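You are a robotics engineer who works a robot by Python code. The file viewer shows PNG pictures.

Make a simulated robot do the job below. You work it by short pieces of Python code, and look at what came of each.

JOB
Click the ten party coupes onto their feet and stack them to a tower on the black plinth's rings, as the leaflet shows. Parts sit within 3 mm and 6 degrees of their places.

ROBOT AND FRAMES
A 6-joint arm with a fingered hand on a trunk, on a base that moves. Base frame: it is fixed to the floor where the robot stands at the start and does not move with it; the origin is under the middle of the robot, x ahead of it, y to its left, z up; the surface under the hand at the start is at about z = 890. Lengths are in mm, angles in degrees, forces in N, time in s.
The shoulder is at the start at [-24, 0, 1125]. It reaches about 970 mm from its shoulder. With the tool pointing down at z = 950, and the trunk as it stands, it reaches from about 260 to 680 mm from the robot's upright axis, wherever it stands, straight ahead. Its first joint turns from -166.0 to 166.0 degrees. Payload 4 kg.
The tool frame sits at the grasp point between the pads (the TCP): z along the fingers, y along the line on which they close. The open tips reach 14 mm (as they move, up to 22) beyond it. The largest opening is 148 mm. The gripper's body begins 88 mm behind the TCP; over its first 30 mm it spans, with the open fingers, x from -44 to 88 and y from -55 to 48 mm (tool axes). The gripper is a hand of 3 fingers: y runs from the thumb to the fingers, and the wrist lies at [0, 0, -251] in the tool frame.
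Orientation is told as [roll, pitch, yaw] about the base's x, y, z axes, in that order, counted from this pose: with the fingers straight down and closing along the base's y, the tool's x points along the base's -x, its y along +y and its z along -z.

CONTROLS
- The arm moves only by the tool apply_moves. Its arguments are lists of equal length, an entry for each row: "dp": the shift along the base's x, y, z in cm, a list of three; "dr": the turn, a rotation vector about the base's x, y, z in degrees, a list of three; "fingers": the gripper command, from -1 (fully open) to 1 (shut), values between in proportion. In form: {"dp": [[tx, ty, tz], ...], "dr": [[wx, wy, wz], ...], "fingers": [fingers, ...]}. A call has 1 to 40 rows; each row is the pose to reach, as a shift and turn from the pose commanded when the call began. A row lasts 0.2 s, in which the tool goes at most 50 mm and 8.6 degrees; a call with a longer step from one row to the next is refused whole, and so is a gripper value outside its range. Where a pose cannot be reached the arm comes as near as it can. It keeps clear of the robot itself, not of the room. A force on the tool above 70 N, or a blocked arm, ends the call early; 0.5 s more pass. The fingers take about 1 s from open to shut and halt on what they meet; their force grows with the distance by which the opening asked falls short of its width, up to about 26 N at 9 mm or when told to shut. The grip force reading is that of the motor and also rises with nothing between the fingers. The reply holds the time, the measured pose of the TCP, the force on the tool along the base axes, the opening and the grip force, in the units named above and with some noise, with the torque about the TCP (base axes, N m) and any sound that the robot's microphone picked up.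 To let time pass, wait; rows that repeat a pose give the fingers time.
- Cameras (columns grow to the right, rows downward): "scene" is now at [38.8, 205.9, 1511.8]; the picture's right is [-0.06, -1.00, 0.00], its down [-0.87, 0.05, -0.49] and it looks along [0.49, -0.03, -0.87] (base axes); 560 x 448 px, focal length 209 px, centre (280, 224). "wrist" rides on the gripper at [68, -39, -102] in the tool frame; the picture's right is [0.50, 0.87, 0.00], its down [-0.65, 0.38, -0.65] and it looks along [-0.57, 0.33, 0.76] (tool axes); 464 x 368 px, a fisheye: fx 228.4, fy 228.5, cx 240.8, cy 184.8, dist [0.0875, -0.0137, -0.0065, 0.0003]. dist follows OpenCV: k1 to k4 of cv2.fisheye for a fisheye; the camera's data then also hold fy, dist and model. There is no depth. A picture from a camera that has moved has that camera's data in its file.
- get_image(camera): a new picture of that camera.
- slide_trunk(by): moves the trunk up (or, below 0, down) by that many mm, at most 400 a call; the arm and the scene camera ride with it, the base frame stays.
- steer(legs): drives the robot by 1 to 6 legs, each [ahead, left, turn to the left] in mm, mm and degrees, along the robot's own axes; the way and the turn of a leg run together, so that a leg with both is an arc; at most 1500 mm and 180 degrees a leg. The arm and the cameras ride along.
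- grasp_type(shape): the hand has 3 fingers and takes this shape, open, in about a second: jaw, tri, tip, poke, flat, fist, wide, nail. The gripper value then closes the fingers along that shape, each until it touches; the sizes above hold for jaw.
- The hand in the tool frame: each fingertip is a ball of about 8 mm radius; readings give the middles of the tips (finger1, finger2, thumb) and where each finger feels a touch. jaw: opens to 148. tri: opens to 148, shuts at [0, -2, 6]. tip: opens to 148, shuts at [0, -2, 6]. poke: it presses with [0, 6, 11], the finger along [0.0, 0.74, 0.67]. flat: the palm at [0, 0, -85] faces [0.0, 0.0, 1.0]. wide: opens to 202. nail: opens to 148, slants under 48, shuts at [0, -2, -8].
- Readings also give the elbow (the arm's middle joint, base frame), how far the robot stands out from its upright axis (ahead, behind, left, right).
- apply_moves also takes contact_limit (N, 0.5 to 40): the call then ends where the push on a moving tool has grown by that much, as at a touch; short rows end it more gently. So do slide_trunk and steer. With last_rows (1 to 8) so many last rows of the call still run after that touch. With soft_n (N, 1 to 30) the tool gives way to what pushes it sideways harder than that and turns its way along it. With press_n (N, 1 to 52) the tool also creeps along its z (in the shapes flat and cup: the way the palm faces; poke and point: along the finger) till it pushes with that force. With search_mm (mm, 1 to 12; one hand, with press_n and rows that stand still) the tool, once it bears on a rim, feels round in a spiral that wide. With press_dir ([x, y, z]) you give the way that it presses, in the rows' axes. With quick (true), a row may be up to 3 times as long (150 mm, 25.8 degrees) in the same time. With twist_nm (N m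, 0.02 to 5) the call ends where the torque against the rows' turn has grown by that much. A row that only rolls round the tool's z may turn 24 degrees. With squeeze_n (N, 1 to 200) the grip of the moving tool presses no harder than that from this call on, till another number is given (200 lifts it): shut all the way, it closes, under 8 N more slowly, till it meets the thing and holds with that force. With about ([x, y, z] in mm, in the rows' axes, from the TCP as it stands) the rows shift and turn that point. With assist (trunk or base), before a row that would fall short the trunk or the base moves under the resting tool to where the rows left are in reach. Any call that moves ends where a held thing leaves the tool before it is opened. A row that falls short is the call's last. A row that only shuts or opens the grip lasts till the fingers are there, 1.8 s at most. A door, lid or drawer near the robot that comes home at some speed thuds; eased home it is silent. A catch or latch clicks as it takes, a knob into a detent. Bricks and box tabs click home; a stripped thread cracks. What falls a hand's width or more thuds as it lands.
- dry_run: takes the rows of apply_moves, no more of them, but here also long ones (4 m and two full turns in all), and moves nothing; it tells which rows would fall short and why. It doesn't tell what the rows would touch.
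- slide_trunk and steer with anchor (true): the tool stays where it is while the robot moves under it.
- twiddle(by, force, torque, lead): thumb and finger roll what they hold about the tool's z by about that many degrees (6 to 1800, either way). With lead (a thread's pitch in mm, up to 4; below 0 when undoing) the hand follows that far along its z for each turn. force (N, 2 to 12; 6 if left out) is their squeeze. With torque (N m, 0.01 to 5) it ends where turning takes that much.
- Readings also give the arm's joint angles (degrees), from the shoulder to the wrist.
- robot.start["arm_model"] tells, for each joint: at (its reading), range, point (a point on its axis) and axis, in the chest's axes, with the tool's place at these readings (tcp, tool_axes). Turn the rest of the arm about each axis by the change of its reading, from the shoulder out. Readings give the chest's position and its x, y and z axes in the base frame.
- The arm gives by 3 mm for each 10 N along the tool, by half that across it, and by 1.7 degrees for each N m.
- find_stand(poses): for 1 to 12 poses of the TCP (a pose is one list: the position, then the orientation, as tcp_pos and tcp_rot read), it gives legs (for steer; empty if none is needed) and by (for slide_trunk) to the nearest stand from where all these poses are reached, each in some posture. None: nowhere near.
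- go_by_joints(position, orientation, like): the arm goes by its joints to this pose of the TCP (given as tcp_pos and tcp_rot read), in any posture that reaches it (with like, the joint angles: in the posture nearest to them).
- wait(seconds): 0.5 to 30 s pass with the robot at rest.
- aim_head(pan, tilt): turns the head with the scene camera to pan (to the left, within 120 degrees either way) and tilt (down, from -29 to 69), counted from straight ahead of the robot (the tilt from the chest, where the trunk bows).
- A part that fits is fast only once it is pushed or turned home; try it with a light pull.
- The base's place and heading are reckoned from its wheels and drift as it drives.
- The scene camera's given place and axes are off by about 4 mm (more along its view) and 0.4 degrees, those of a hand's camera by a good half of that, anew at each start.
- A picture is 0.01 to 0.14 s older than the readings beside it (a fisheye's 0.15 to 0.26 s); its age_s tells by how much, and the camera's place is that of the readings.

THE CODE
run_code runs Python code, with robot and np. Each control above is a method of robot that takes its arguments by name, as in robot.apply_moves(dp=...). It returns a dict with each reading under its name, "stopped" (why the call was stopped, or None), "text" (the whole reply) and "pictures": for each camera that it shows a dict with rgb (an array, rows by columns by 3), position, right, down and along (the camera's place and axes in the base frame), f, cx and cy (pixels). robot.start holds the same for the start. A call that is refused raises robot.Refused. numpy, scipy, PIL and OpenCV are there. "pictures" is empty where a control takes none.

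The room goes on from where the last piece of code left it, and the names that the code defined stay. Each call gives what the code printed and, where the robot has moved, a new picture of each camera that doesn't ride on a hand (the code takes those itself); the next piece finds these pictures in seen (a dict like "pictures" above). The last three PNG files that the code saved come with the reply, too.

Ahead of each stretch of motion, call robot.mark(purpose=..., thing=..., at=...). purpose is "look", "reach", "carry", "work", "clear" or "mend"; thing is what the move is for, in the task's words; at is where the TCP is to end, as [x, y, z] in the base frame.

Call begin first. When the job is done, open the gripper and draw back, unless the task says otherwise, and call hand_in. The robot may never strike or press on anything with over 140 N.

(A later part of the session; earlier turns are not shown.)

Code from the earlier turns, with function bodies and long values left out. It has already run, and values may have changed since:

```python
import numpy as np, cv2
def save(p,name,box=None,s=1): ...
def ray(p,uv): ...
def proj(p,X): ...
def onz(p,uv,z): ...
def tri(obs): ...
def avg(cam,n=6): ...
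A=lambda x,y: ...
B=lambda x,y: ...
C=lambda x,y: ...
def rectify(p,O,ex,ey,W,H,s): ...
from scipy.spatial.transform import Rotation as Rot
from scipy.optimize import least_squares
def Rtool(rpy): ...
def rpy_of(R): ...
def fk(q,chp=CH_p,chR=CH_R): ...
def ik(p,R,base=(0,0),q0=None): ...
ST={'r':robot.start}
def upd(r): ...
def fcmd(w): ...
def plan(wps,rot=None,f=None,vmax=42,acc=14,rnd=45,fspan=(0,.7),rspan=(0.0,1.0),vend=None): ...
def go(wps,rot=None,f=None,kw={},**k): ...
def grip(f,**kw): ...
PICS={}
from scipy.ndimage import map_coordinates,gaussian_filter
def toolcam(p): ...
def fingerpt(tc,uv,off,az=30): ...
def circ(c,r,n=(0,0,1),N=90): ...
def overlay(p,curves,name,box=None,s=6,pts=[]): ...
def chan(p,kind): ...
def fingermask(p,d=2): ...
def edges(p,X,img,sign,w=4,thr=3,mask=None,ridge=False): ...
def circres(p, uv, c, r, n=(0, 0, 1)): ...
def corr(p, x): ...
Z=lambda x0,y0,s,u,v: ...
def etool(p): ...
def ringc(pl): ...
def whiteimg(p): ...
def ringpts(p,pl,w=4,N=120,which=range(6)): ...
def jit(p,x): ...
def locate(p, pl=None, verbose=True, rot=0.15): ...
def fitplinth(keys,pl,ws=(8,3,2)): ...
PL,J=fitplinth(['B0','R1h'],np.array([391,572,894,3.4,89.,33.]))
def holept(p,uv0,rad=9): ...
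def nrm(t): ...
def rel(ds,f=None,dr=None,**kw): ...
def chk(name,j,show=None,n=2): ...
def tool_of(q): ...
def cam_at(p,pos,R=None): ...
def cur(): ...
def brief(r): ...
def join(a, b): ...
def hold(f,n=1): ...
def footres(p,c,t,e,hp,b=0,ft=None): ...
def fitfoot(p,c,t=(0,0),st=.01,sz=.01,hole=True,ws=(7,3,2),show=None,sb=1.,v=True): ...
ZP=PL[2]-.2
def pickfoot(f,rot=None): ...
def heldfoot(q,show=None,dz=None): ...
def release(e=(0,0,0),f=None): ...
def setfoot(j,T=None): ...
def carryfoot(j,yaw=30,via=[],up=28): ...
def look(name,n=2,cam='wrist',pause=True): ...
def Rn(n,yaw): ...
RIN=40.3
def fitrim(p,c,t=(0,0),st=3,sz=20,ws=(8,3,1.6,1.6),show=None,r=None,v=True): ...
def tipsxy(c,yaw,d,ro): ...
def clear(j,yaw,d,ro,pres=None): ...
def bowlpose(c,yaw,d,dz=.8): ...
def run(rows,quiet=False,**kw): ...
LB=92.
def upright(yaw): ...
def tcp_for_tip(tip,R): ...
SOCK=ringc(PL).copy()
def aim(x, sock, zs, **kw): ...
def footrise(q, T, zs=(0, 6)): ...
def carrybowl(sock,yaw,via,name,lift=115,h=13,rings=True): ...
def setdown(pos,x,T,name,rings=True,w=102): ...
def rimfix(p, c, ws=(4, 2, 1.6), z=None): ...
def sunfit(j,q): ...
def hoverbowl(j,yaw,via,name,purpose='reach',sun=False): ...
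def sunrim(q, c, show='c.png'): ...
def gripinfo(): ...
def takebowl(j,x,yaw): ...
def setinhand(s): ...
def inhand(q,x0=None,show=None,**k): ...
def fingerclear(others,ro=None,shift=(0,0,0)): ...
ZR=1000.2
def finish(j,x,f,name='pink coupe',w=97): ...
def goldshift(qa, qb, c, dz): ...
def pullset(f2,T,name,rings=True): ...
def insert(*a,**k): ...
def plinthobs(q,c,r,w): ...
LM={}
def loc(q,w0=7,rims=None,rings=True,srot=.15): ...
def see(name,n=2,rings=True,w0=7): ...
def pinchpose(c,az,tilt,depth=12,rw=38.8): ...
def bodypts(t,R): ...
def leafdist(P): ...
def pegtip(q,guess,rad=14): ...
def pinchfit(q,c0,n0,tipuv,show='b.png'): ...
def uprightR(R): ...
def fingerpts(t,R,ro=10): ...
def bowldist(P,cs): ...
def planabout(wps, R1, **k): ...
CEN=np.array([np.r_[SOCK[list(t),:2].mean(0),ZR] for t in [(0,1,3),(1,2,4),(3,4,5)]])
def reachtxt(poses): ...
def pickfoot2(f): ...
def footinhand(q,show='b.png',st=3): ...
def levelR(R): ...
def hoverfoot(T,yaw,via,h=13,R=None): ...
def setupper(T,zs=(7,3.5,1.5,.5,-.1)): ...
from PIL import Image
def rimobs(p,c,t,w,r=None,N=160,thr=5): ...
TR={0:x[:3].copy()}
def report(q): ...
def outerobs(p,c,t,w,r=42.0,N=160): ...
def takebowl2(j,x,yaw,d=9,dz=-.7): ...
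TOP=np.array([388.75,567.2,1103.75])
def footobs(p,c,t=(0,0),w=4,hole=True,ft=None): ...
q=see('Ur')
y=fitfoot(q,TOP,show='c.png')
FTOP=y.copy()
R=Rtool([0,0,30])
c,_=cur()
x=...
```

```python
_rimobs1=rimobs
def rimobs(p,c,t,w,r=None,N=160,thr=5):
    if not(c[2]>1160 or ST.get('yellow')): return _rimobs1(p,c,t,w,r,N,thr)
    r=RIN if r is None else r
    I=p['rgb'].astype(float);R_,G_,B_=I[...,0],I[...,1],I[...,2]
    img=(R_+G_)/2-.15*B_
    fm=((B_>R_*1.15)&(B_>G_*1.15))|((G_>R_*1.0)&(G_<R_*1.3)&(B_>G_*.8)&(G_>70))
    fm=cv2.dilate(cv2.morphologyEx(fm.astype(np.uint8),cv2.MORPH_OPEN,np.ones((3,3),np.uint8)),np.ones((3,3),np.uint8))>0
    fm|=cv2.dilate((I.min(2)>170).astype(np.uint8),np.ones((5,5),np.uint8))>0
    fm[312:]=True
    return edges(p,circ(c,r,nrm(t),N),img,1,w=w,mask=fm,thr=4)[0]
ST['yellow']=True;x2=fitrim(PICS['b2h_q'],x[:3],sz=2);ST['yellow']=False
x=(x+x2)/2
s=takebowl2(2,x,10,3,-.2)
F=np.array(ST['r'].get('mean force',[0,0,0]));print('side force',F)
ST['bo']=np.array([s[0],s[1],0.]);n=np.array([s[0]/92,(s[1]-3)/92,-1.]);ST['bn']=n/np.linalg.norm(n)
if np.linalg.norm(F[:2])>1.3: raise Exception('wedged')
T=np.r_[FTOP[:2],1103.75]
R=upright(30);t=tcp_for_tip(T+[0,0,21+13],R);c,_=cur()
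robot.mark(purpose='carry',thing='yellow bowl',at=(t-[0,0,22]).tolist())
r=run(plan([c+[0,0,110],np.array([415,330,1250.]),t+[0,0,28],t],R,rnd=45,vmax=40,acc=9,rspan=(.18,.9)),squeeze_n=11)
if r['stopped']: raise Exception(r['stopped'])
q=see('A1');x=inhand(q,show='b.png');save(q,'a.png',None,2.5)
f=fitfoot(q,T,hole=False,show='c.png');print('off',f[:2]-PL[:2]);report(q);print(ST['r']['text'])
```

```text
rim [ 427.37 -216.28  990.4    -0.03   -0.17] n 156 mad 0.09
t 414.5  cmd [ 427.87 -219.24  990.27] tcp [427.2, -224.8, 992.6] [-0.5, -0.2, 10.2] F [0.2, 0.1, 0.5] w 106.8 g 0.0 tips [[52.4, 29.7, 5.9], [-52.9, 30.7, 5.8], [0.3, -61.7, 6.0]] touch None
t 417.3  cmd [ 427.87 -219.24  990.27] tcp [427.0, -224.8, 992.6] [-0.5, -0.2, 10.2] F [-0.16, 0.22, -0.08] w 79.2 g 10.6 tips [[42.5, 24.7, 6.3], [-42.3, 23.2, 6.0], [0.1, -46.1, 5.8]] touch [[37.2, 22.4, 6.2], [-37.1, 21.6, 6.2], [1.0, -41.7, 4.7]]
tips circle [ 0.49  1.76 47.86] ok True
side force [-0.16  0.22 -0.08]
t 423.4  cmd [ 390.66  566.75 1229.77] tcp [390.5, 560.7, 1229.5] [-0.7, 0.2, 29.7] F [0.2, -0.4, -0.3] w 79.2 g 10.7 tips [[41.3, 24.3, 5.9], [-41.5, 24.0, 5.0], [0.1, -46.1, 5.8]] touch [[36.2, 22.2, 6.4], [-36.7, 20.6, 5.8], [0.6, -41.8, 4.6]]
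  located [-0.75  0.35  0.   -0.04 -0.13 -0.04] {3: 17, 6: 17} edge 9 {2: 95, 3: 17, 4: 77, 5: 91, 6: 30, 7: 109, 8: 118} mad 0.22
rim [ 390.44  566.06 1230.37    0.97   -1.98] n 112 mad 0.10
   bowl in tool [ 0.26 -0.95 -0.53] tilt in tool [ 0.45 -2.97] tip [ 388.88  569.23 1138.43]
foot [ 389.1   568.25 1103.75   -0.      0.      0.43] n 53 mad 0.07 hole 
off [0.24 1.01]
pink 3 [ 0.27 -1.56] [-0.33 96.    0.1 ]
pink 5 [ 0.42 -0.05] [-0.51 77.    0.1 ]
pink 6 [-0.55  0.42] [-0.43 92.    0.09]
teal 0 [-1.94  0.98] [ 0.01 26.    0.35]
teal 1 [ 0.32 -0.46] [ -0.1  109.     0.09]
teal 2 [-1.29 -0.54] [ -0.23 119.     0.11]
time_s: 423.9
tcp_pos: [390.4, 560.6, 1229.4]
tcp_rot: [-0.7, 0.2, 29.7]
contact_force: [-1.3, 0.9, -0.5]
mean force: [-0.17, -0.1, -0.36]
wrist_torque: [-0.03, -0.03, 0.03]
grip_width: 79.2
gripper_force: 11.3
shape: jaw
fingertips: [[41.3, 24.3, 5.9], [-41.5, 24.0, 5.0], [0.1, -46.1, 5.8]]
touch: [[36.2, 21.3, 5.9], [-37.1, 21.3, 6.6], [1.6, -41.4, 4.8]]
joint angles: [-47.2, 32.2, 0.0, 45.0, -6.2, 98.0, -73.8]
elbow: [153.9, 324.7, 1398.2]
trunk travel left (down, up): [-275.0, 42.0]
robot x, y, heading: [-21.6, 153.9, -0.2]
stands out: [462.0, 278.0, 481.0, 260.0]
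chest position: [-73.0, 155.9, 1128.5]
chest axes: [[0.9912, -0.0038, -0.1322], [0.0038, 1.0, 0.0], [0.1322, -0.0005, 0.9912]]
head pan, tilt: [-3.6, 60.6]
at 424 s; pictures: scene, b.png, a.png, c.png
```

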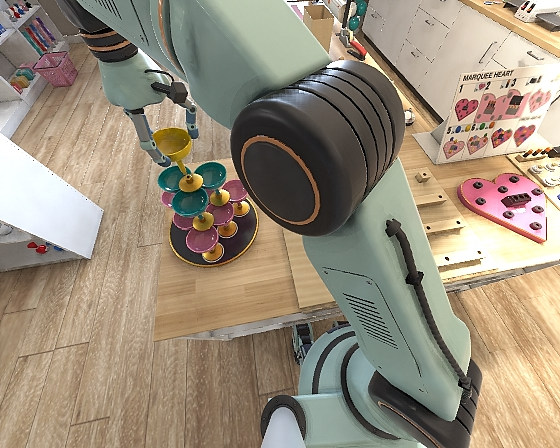

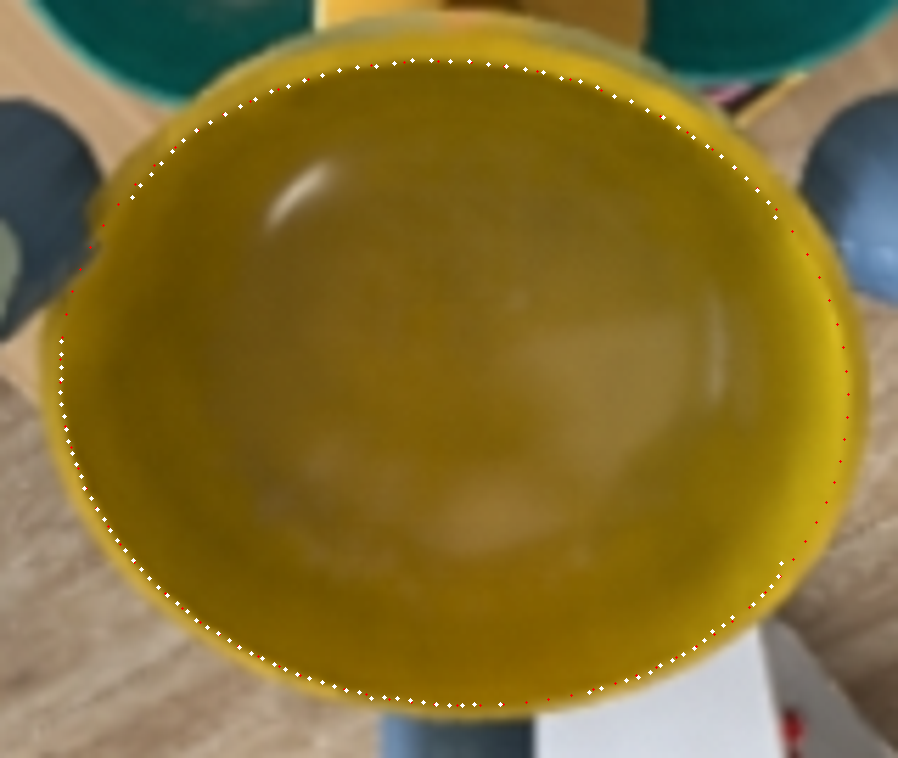

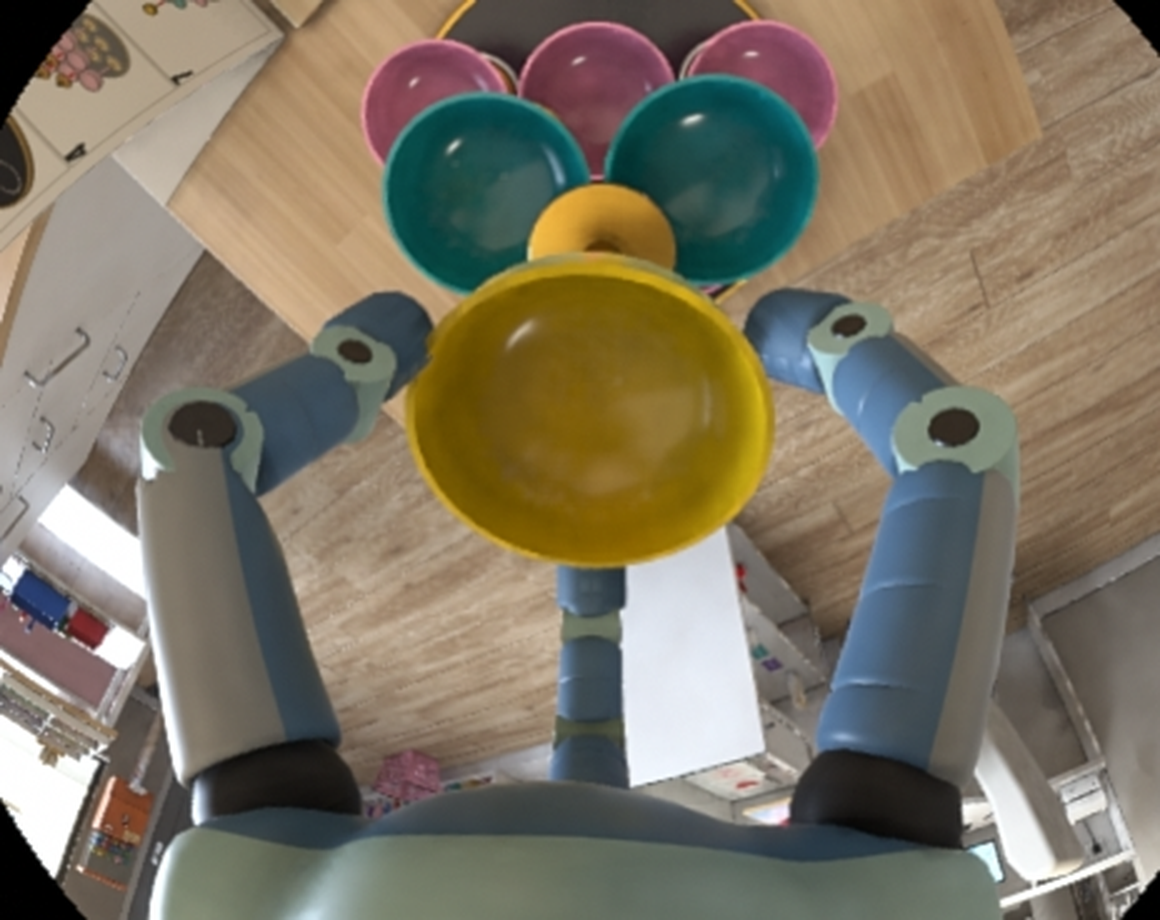

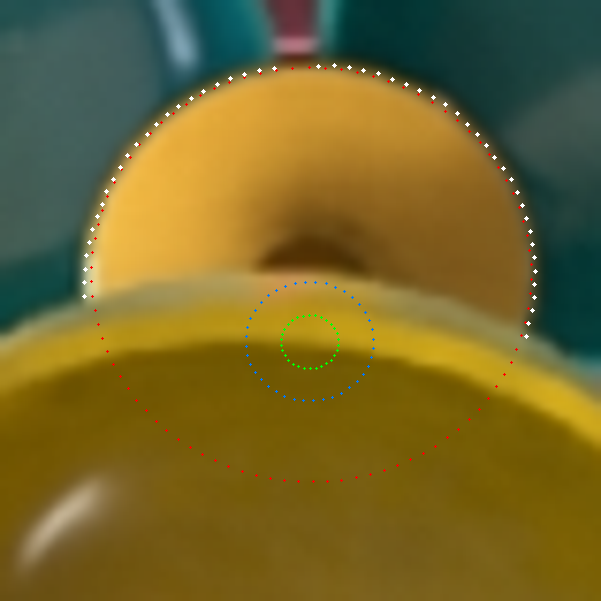

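```python
def outerY(p,c,t,w,r=42.3,N=160):
    I=p['rgb'].astype(float);img=(I[...,2]+10)/(I[...,0]+I[...,1]+30)*300
    img=I[...,2]-.1*I[...,0]
    X=circ(np.array(c,float),r,nrm(t),N);v=p['position'][:2]-c[:2];v/=np.linalg.norm(v)
    e,ids=edges(p,X,img,1,w=w,thr=6)
    k=((X[ids,:2]-c[:2])@v)<r*.15
    wh=cv2.dilate((I.min(2)>185).astype(np.uint8),np.ones((5,5),np.uint8))>0
    k&=~wh[e[:,1].round().astype(int),e[:,0].round().astype(int)]
    return e[k]
def jointY(p,x,show=None):
    y=np.r_[x,42.2]
    for it in range(2):
        ST['yellow']=True;ei=rimobs(p,y[:3],y[3:5],2);ST['yellow']=False;e=outerY(p,y[:3],y[3:5],3)
        s=least_squares(lambda y:np.r_[circres(p,e,y[:3],y[5],nrm(y[3:5]))/.3,circres(p,ei,y[:3],RIN,nrm(y[3:5]))/.25],y,loss='cauchy');y=s.x
    print('joint',y,len(e),len(ei),'tip',y[:3]-LB*nrm(y[3:5]),np.round([np.mean(a) for a in np.array_split(circres(p,e,y[:3],y[5],nrm(y[3:5])),6)],2))
    if show: overlay(p,[circ(y[:3],RIN,nrm(y[3:5])),circ(y[:3],y[5],nrm(y[3:5]))],show,(150,90,325,240),5,pts=np.r_[e,ei])
    return y
jointY(PICS['b2h_q'],x2);y=jointY(q,x,'b.png')
```

```text
joint [ 427.43 -216.23  990.28   -0.11   -0.38   40.61] 86 156 tip [ 427.6  -215.62  898.29] [-0.18 -0.37 -0.07  0.02  0.13  0.04]
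joint [ 390.38  566.01 1230.51    1.14   -1.96   41.18] 68 109 tip [ 388.56  569.15 1138.58] [-0.17 -0.3  -0.09 -1.4  -2.1   0.38]
at 424 s; pictures: b.png
```

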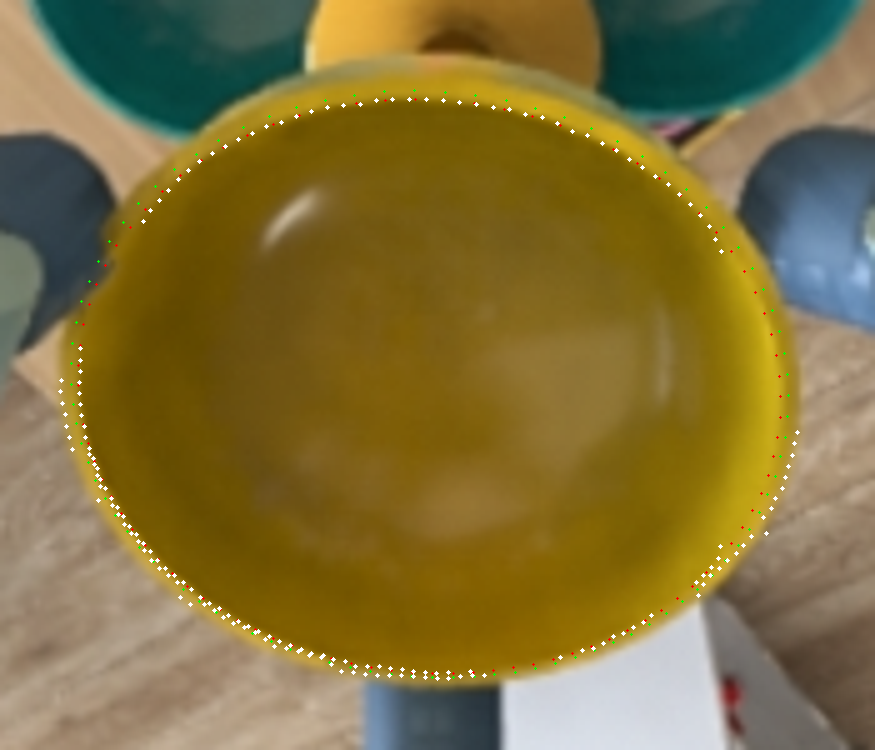

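```python
f[:2]=(f[:2]+FTOP[:2])/2
snap,depth,q,x,f2=insert(x,f,'yellow coupe')
T=np.r_[PL[:2],1103.75]
print('foot off',f2[:2]-T[:2],'rim off',x[:2]-T[:2])
if snap and depth>7.5:
    came,pos,x=pullset(f2,T,'yellow coupe');print(pos-T[:2],(x[:3]-104*nrm(x[3:]))[:2]-T[:2])
    report(PICS['A3_q'])
```

```text
t 426.3 STOP stopped in row 9: the force on the tool changed by as much as was aske cmd [ 388.98  569.06 1209.93] tcp [388.9, 562.6, 1209.5] [-3.1, 0.5, 30.0] F [0.1, 0.2, -0.7] w 78.9 g 11.0 tips [[41.3, 24.3, 5.9], [-40.9, 24.1, 6.1], [0.1, -46.1, 5.8]] touch [[36.1, 22.0, 5.3], [-36.8, 20.6, 6.0], [1.2, -41.9, 4.8]]
   !! heard: snap
  located [-0.27 -0.05 -2.06 -0.07 -0.04  0.04] {3: 8, 6: 13} edge 12 {2: 91, 4: 81, 5: 88, 6: 16, 7: 104, 8: 82} mad 0.20
rim [ 388.95  567.94 1208.15   -0.35    0.37] n 114 mad 0.10
   bowl in tool [ 0.31 -0.95 -0.28] tilt in tool [ 0.57 -2.48] tip [ 389.5   567.35 1116.15]
foot [ 390.02  568.53 1103.75   -0.      0.      0.46] n 42 mad 0.07 hole 
snap True depth 8.6
foot off [1.15 1.3 ] rim off [0.08 0.71]
t 427.5  cmd [ 388.74  568.91 1212.82] tcp [388.5, 562.8, 1214.1] [-3.1, 0.5, 30.0] F [-0.4, -0.3, -1.0] w 78.9 g 11.5 tips [[41.3, 24.3, 5.9], [-40.9, 24.1, 6.1], [0.1, -46.1, 5.8]] touch [[36.2, 22.1, 6.3], [-37.1, 21.2, 6.3], [0.1, -41.9, 4.4]]
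  located [ 0.28  0.11 -0.02 -0.09 -0.04  0.05] {3: 11, 6: 14} edge 13 {2: 90, 4: 79, 5: 90, 6: 20, 7: 104, 8: 96} mad 0.20
rim [ 389.24  567.91 1213.15   -0.28    0.48] n 112 mad 0.10
   bowl in tool [ 0.32 -0.98 -0.36] tilt in tool [ 0.46 -2.41] tip [ 389.69  567.14 1121.15]
edge moved 0.02 px; left behind would be 1.22
came along True
[1.44 1.26] [ 0.89 -0.2 ]
pink 3 [ 0.21 -1.59] [-0.34 90.    0.09]
pink 5 [ 0.49 -0.2 ] [-0.57 80.    0.1 ]
pink 6 [-0.28  0.35] [-0.32 91.    0.1 ]
teal 1 [ 0.27 -0.46] [ -0.14 103.     0.09]
teal 2 [-1.39 -0.69] [-0.26 97.    0.11]
at 428 s; pictures: scene, a.png, b.png
```

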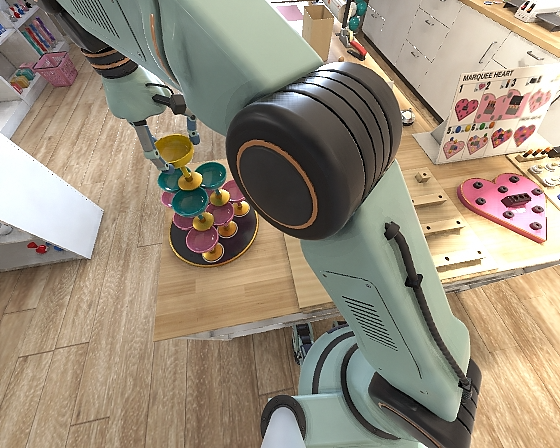

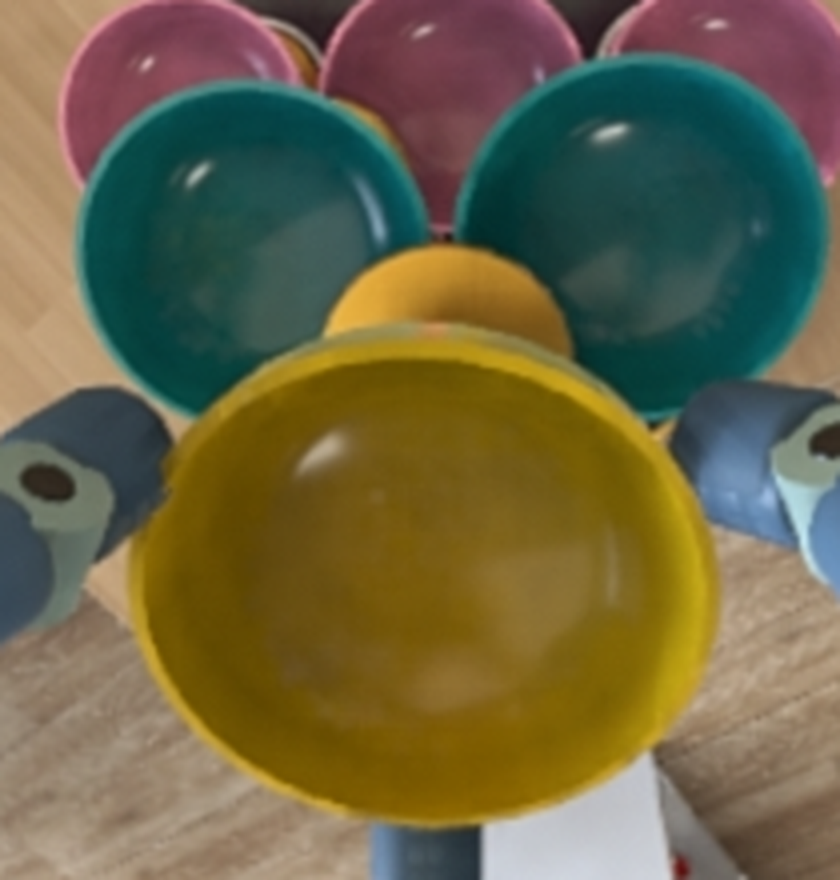

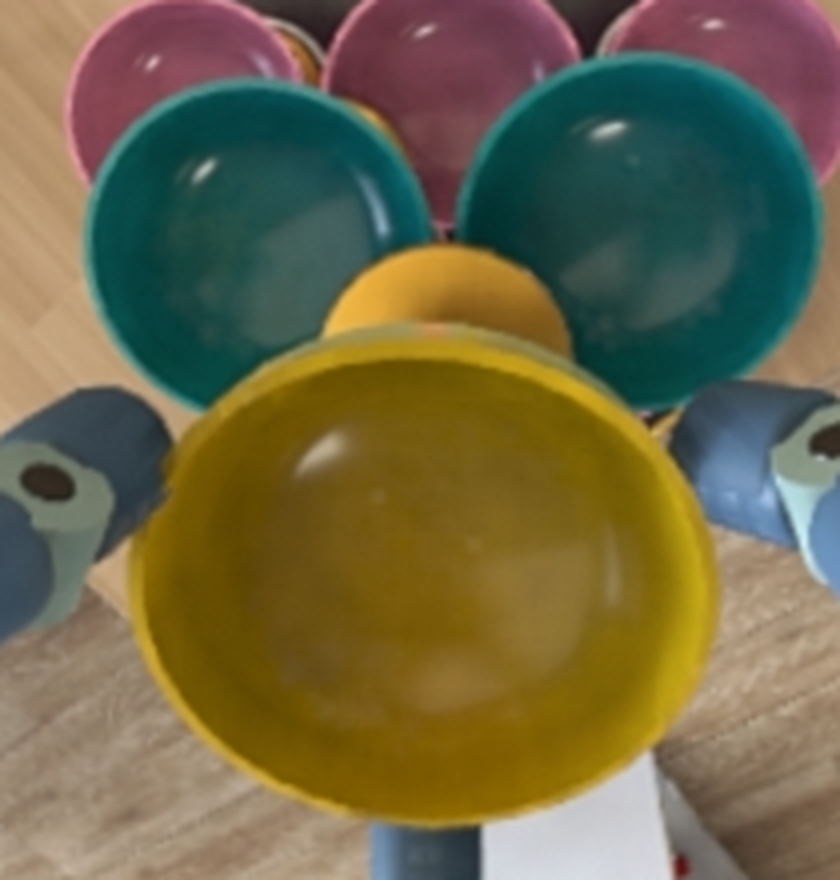

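```python
q,x=setdown(pos,x,T,'yellow coupe',w=108)
report(q);print(fingerclear([x[:3]]));YR=x.copy()
```

```text
shift [-1.17 -0.53  0.  ]
t 429.1  cmd [ 387.87  568.36 1207.44] tcp [388.7, 562.1, 1209.3] [-3.1, 0.5, 30.0] F [-0.3, -0.1, -0.6] w 80.0 g 5.7 tips [[42.3, 24.4, 5.8], [-41.8, 24.2, 5.9], [0.6, -47.9, 6.1]] touch [[35.6, 22.1, 5.7], [-37.4, 21.4, 6.3], [0.6, -43.1, 5.7]]
t 430.5  cmd [ 387.87  568.36 1207.44] tcp [388.7, 562.0, 1209.4] [-3.1, 0.5, 30.0] F [-0.07, 0.2, -0.12] w 104.3 g 0.3 tips [[54.2, 31.0, 6.6], [-53.0, 31.2, 6.5], [-0.9, -61.8, 5.9]] touch None
  located [ 0.02 -0.1   0.79 -0.08 -0.13  0.04] {3: 12, 6: 12} edge 11 {2: 90, 4: 82, 5: 95, 7: 105, 8: 94} mad 0.20
rim [ 389.14  566.35 1208.17   -0.08    0.24] n 128 mad 0.10
   bowl in tool [-0.01 -2.07  0.17] tilt in tool [ 0.4  -2.72] tip [ 389.26  565.97 1116.17]
foot [ 389.92  567.3  1103.75   -0.     -0.      0.49] n 42 mad 0.06 hole 
OFF rim [ 0.27 -0.88] foot [1.05 0.06]
pink 3 [ 0.21 -1.49] [-0.28 90.    0.09]
pink 5 [0.45 0.01] [-0.37 81.    0.09]
pink 6 [-0.38  0.38] [-0.35 94.    0.1 ]
teal 1 [ 0.28 -0.44] [ -0.12 104.     0.1 ]
teal 2 [-1.3  -0.57] [-0.18 97.    0.1 ]
[18.0]
at 431 s; pictures: scene, c.png
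```

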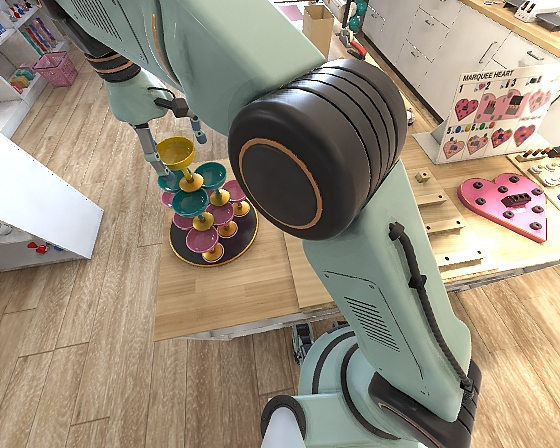

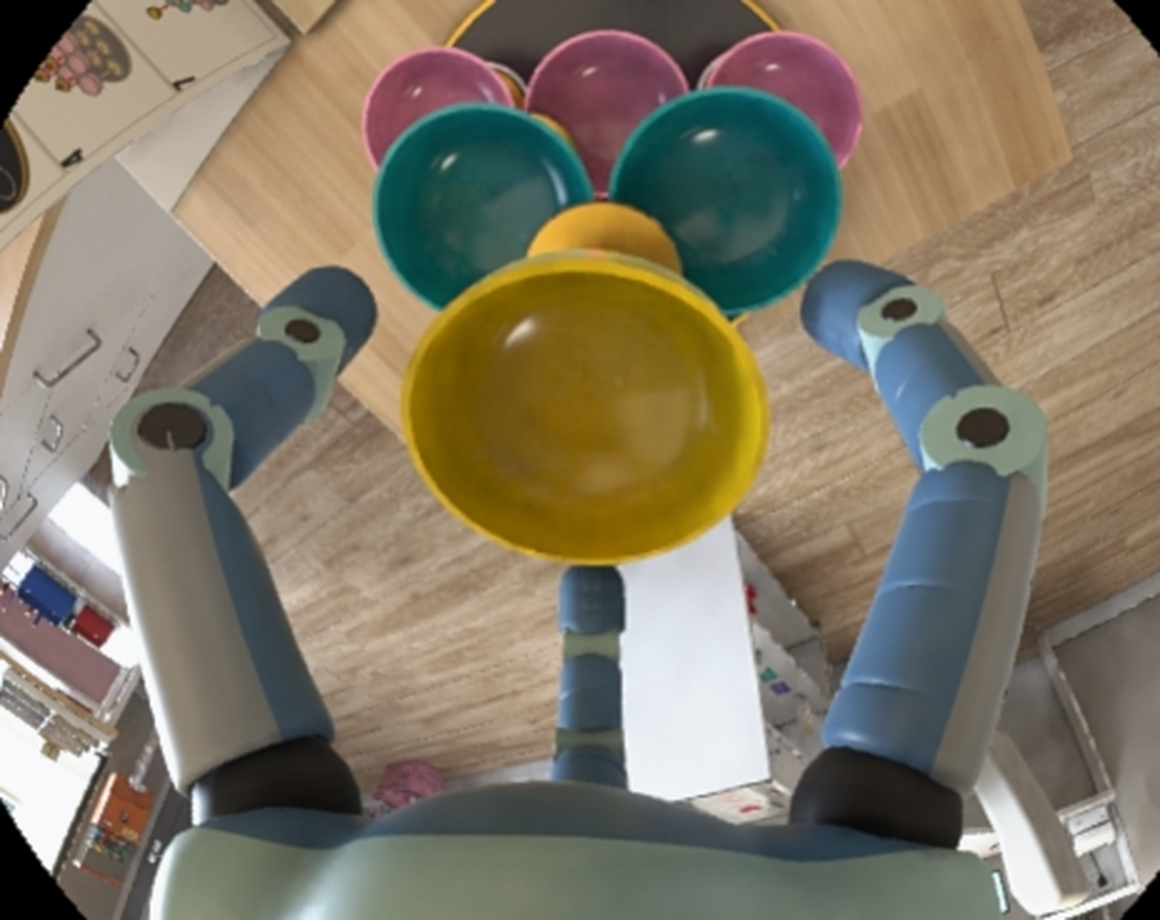

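```python
c,_=cur();end=np.array([385,290,1235.])
robot.mark(purpose='clear',thing='coupe tower',at=end.tolist())
go([c+[0,0,55],np.array([388,430,1265.]),end],[0,0,52],-1.,rnd=28,rspan=(.2,1.),fspan=(.15,.7),vmax=36,acc=9)
r=robot.wait(seconds=2);upd(r);print(r['text'])
ims=[robot.get_image(camera='scene')['pictures']['scene'] for _ in range(4)]
S=dict(ims[0]);S['rgb']=np.mean([i['rgb'] for i in ims],0).round().astype(np.uint8)
save(S,'a.png',(135,110,415,300),4.5)
q=see('END',rings=False);save(q,'b.png',None,2.5)
save(S,'c.png',None,2.4)
```

```text
t 434.3  cmd [ 385.  290. 1235.] tcp [384.2, 285.3, 1235.6] [-0.3, 0.2, 51.9] F [1.0, 0.2, -0.8] w 147.6 g 0.1 tips [[70.8, 40.3, 5.9], [-71.2, 40.5, 6.2], [-0.5, -81.9, 5.6]] touch None
time_s: 436.3
tcp_pos: [384.5, 285.4, 1235.6]
tcp_rot: [-0.3, 0.3, 51.9]
contact_force: [1.0, 1.0, 1.2]
mean force: [0.03, 0.02, -0.12]
wrist_torque: [-0.01, -0.02, -0.01]
grip_width: 147.6
gripper_force: 0.0
shape: jaw
fingertips: [[70.8, 40.3, 5.9], [-71.2, 40.5, 6.2], [-0.5, -81.9, 5.6]]
joint angles: [-19.4, 2.3, 0.0, 87.0, -2.9, 83.5, -122.5]
elbow: [54.1, 170.5, 1488.3]
trunk travel left (down, up): [-275.0, 42.0]
robot x, y, heading: [-21.6, 153.9, -0.2]
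stands out: [480.0, 278.0, 338.0, 260.0]
chest position: [-73.1, 155.9, 1128.5]
chest axes: [[0.9912, -0.0038, -0.1322], [0.0038, 1.0, 0.0], [0.1322, -0.0005, 0.9912]]
head pan, tilt: [-3.6, 60.6]
at 437 s; pictures: scene, a.png, b.png, c.png
```

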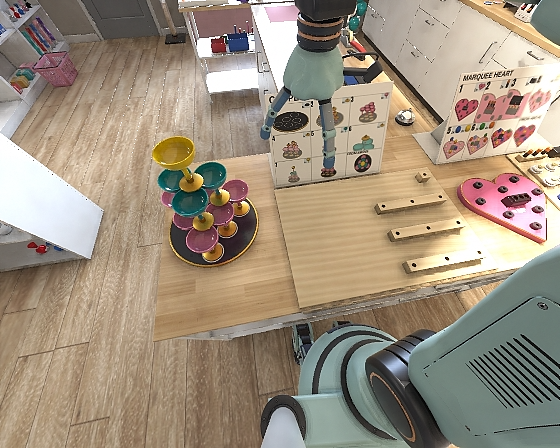

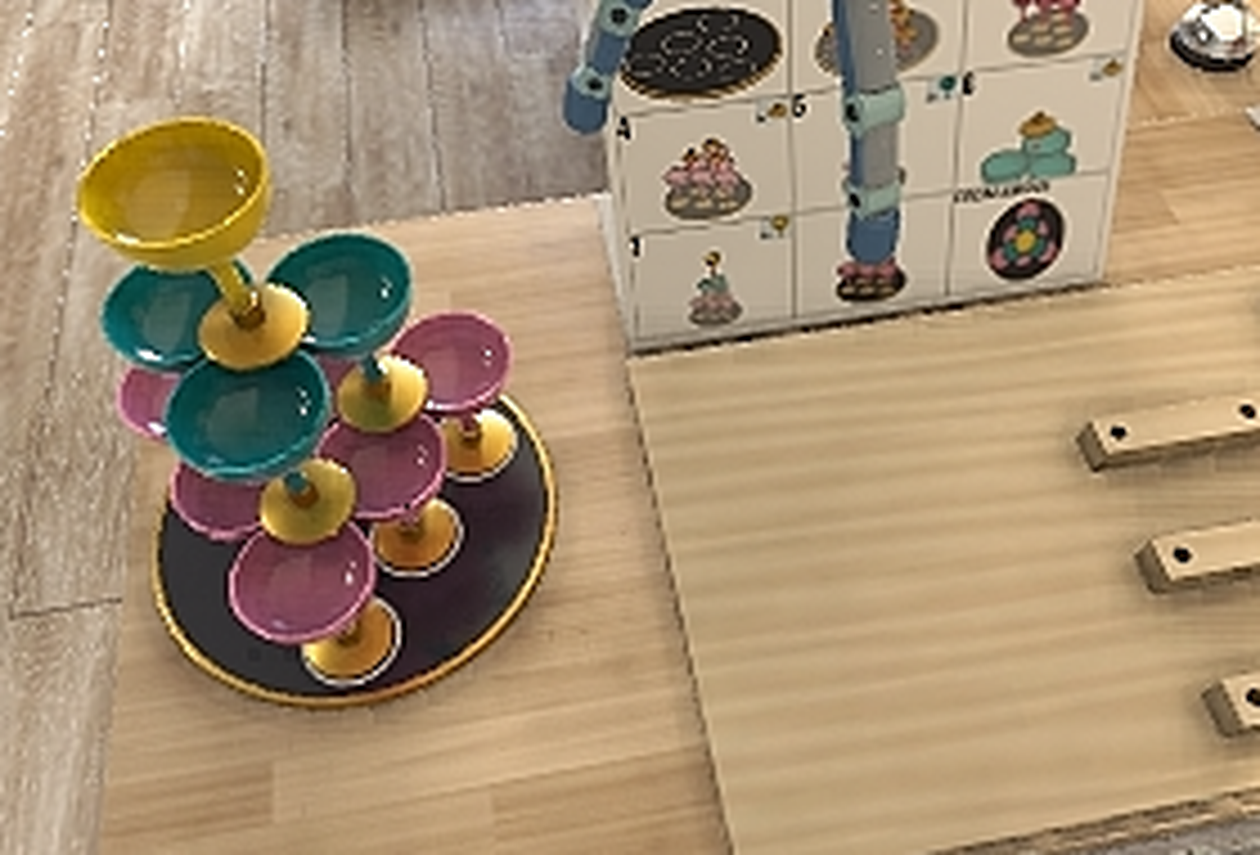

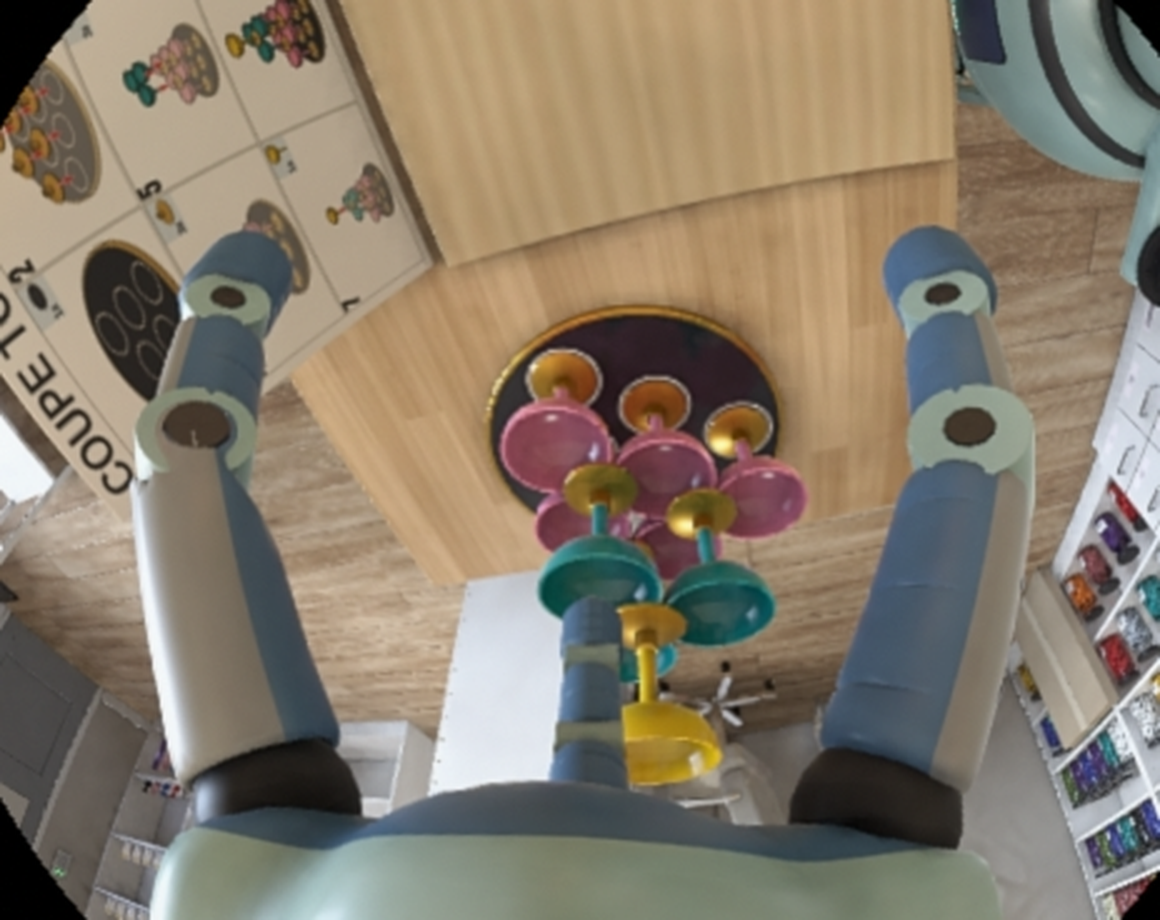

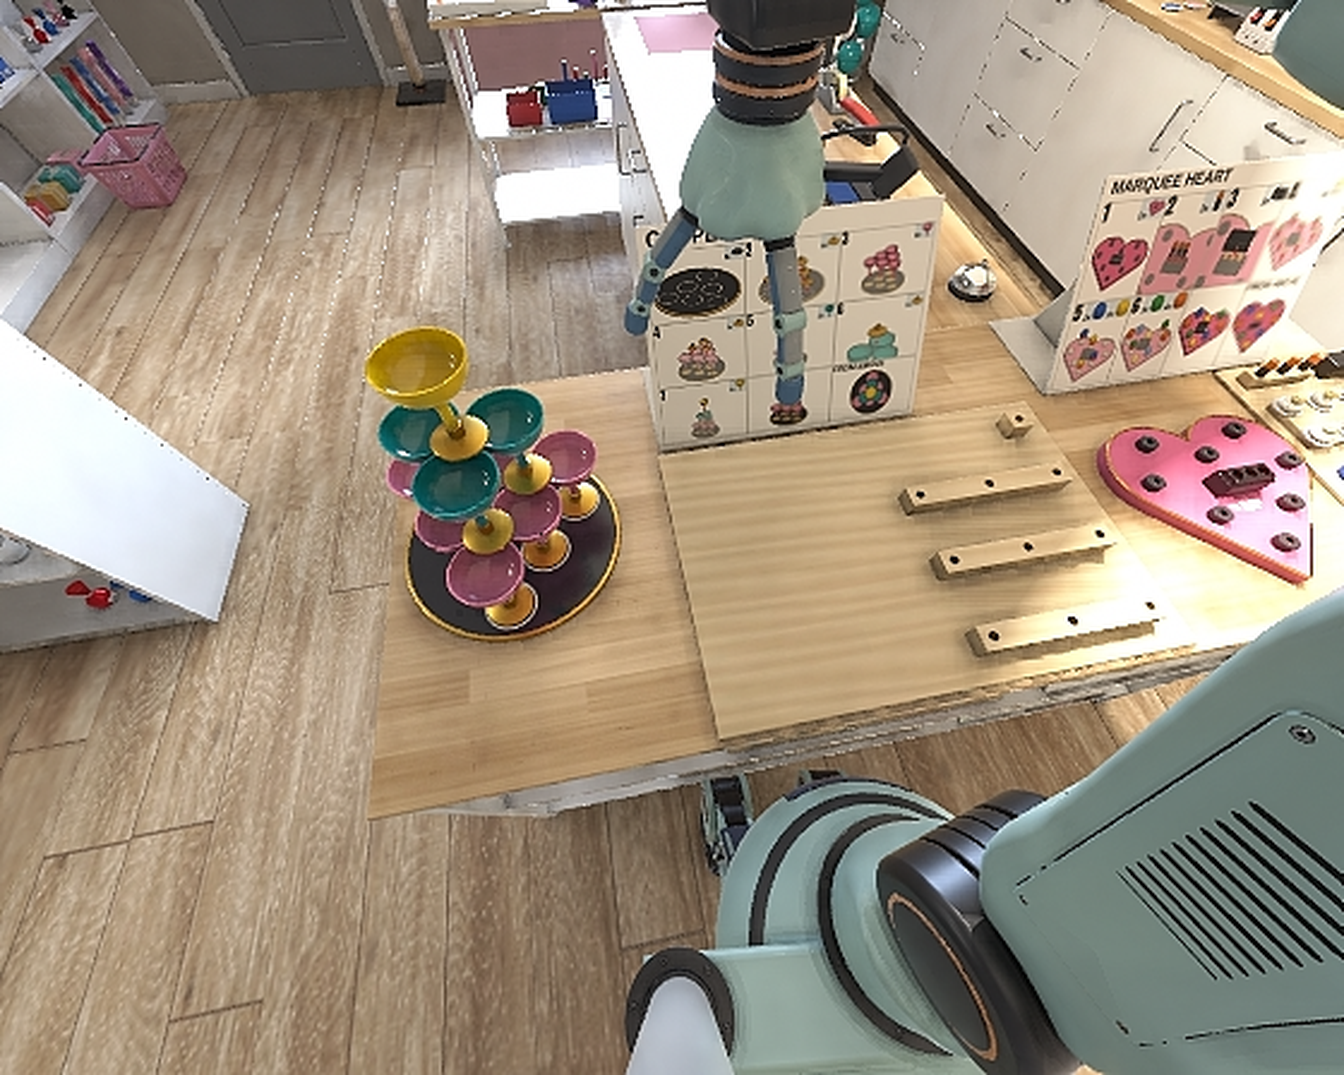

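```python
ideal=[np.r_[SOCK[k,:2],ZR] for k in range(6)]+[np.r_[CEN[k,:2],1103.75] for k in range(3)]+[np.r_[PL[:2],1207.3]]
qq=loc(q,5,{k:LM[k] for k in (2,4,5,7,8)})
cs=[circ(c,41.8,N=60) for c in ideal]+[circ(np.r_[SOCK[k,:2],ZP],PL[5],N=40) for k in (2,4,5)]
overlay(qq,cs,'a.png',(185,115,335,320),5.5)
# head camera: fit its small mounting error on the plinth's edge and the three rims measured last, then compare the rest
def P(x,X):
    Rm=Rot.from_rotvec(np.radians(x[3:])).as_matrix();d=(X-np.array(S['position'])-x[:3])@Rm
    return np.stack([S['cx']+S['f']*(d@S['right'])/(d@S['along']),S['cy']+S['f']*(d@S['down'])/(d@S['along'])],1)
I=S['rgb'].astype(float)
def rimscore(x,c,r=41.2):
    out=0
    for rr,wt in ((r,1),(r-4,-1)):
        u=P(x,circ(c,rr,N=90));out=out+wt*map_coordinates(I.mean(2),[u[:,1],u[:,0]],order=1)
    return np.clip(out,-15,35).mean()
from scipy.optimize import minimize
known=[LM[2],LM[4],LM[5],TR[1],TR[2],np.r_[YR[:2],1207.3]]
best=min((minimize(lambda x:-sum(rimscore(x,c) for c in known)+((x[:3]/8)**2).sum()+((x[3:]/.6)**2).sum(),np.r_[a,b,0,0,0,0],method='Powell') for a in(-4,0,4) for b in (0,5,10)),key=lambda s:s.fun);print(best.x,best.fun)
from PIL import ImageDraw
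k=8;im=Image.fromarray(S['rgb']).crop((145,130,265,275)).resize((120*k,145*k),Image.LANCZOS);d=ImageDraw.Draw(im)
for c in ideal:
    for u in P(best.x,circ(c,41.2,N=40)):
        a=(u-[145,130]+.5)*k;d.ellipse([a[0]-1.3,a[1]-1.3,a[0]+1.3,a[1]+1.3],fill=(255,255,255))
im.save('b.png')
```

```text
located [-2.59 -2.71 -2.75  0.53 -0.37  0.1 ] {3: 16, 6: 9} edge 130 {2: 127, 4: 106, 5: 125, 7: 72, 8: 126} mad 0.27
[ 7.15  8.62 -1.9   0.01  0.16 -0.13] -155.90315078814297
at 437 s; pictures: a.png, b.png
```

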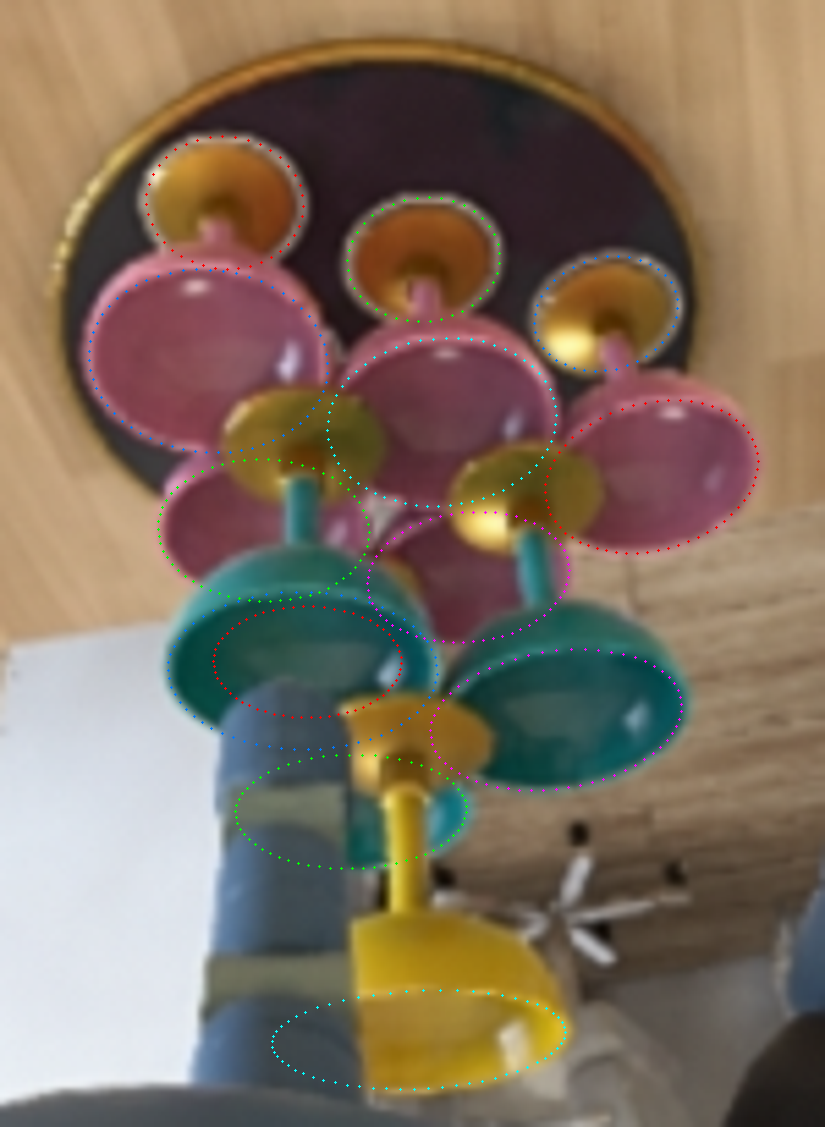

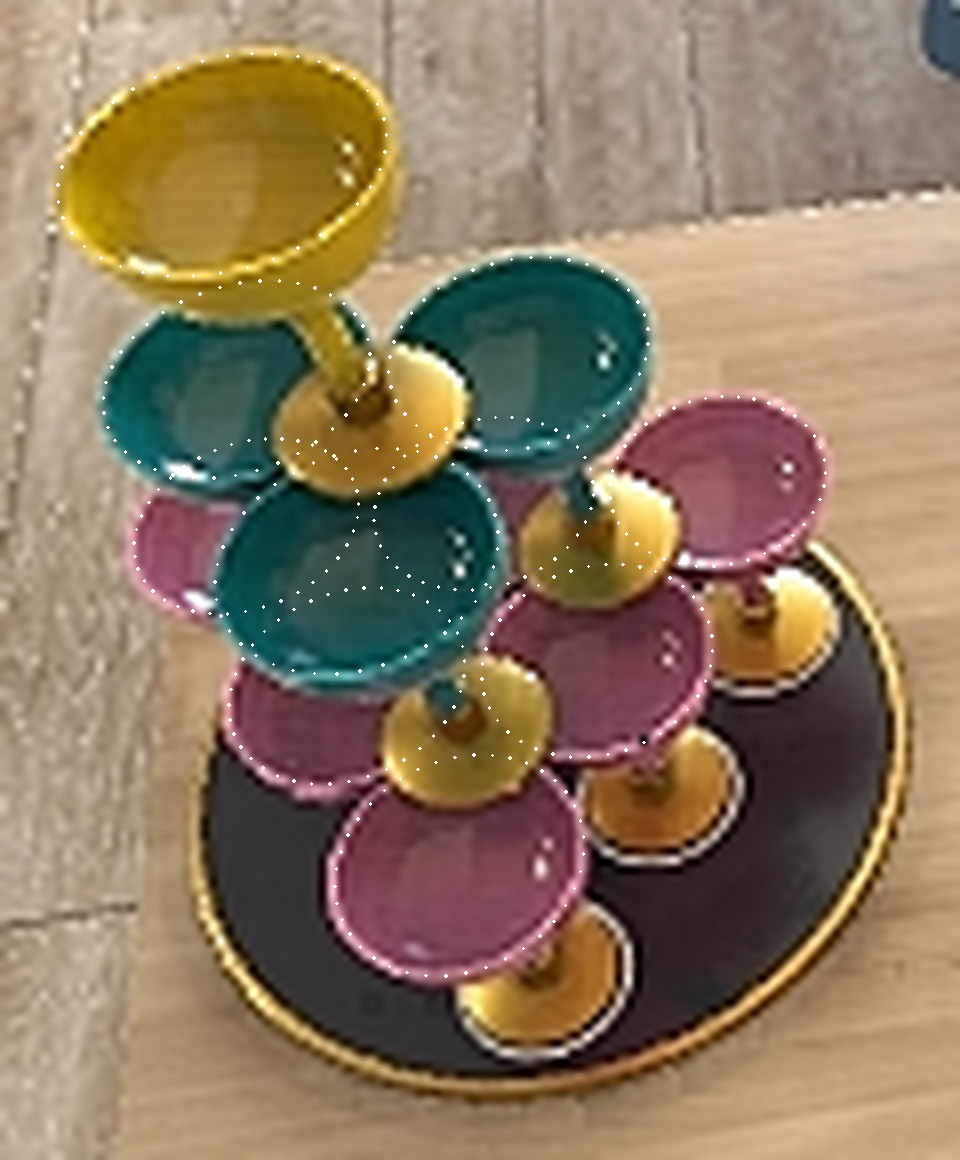

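Request:
hand_in()

```text
Handed in.
```

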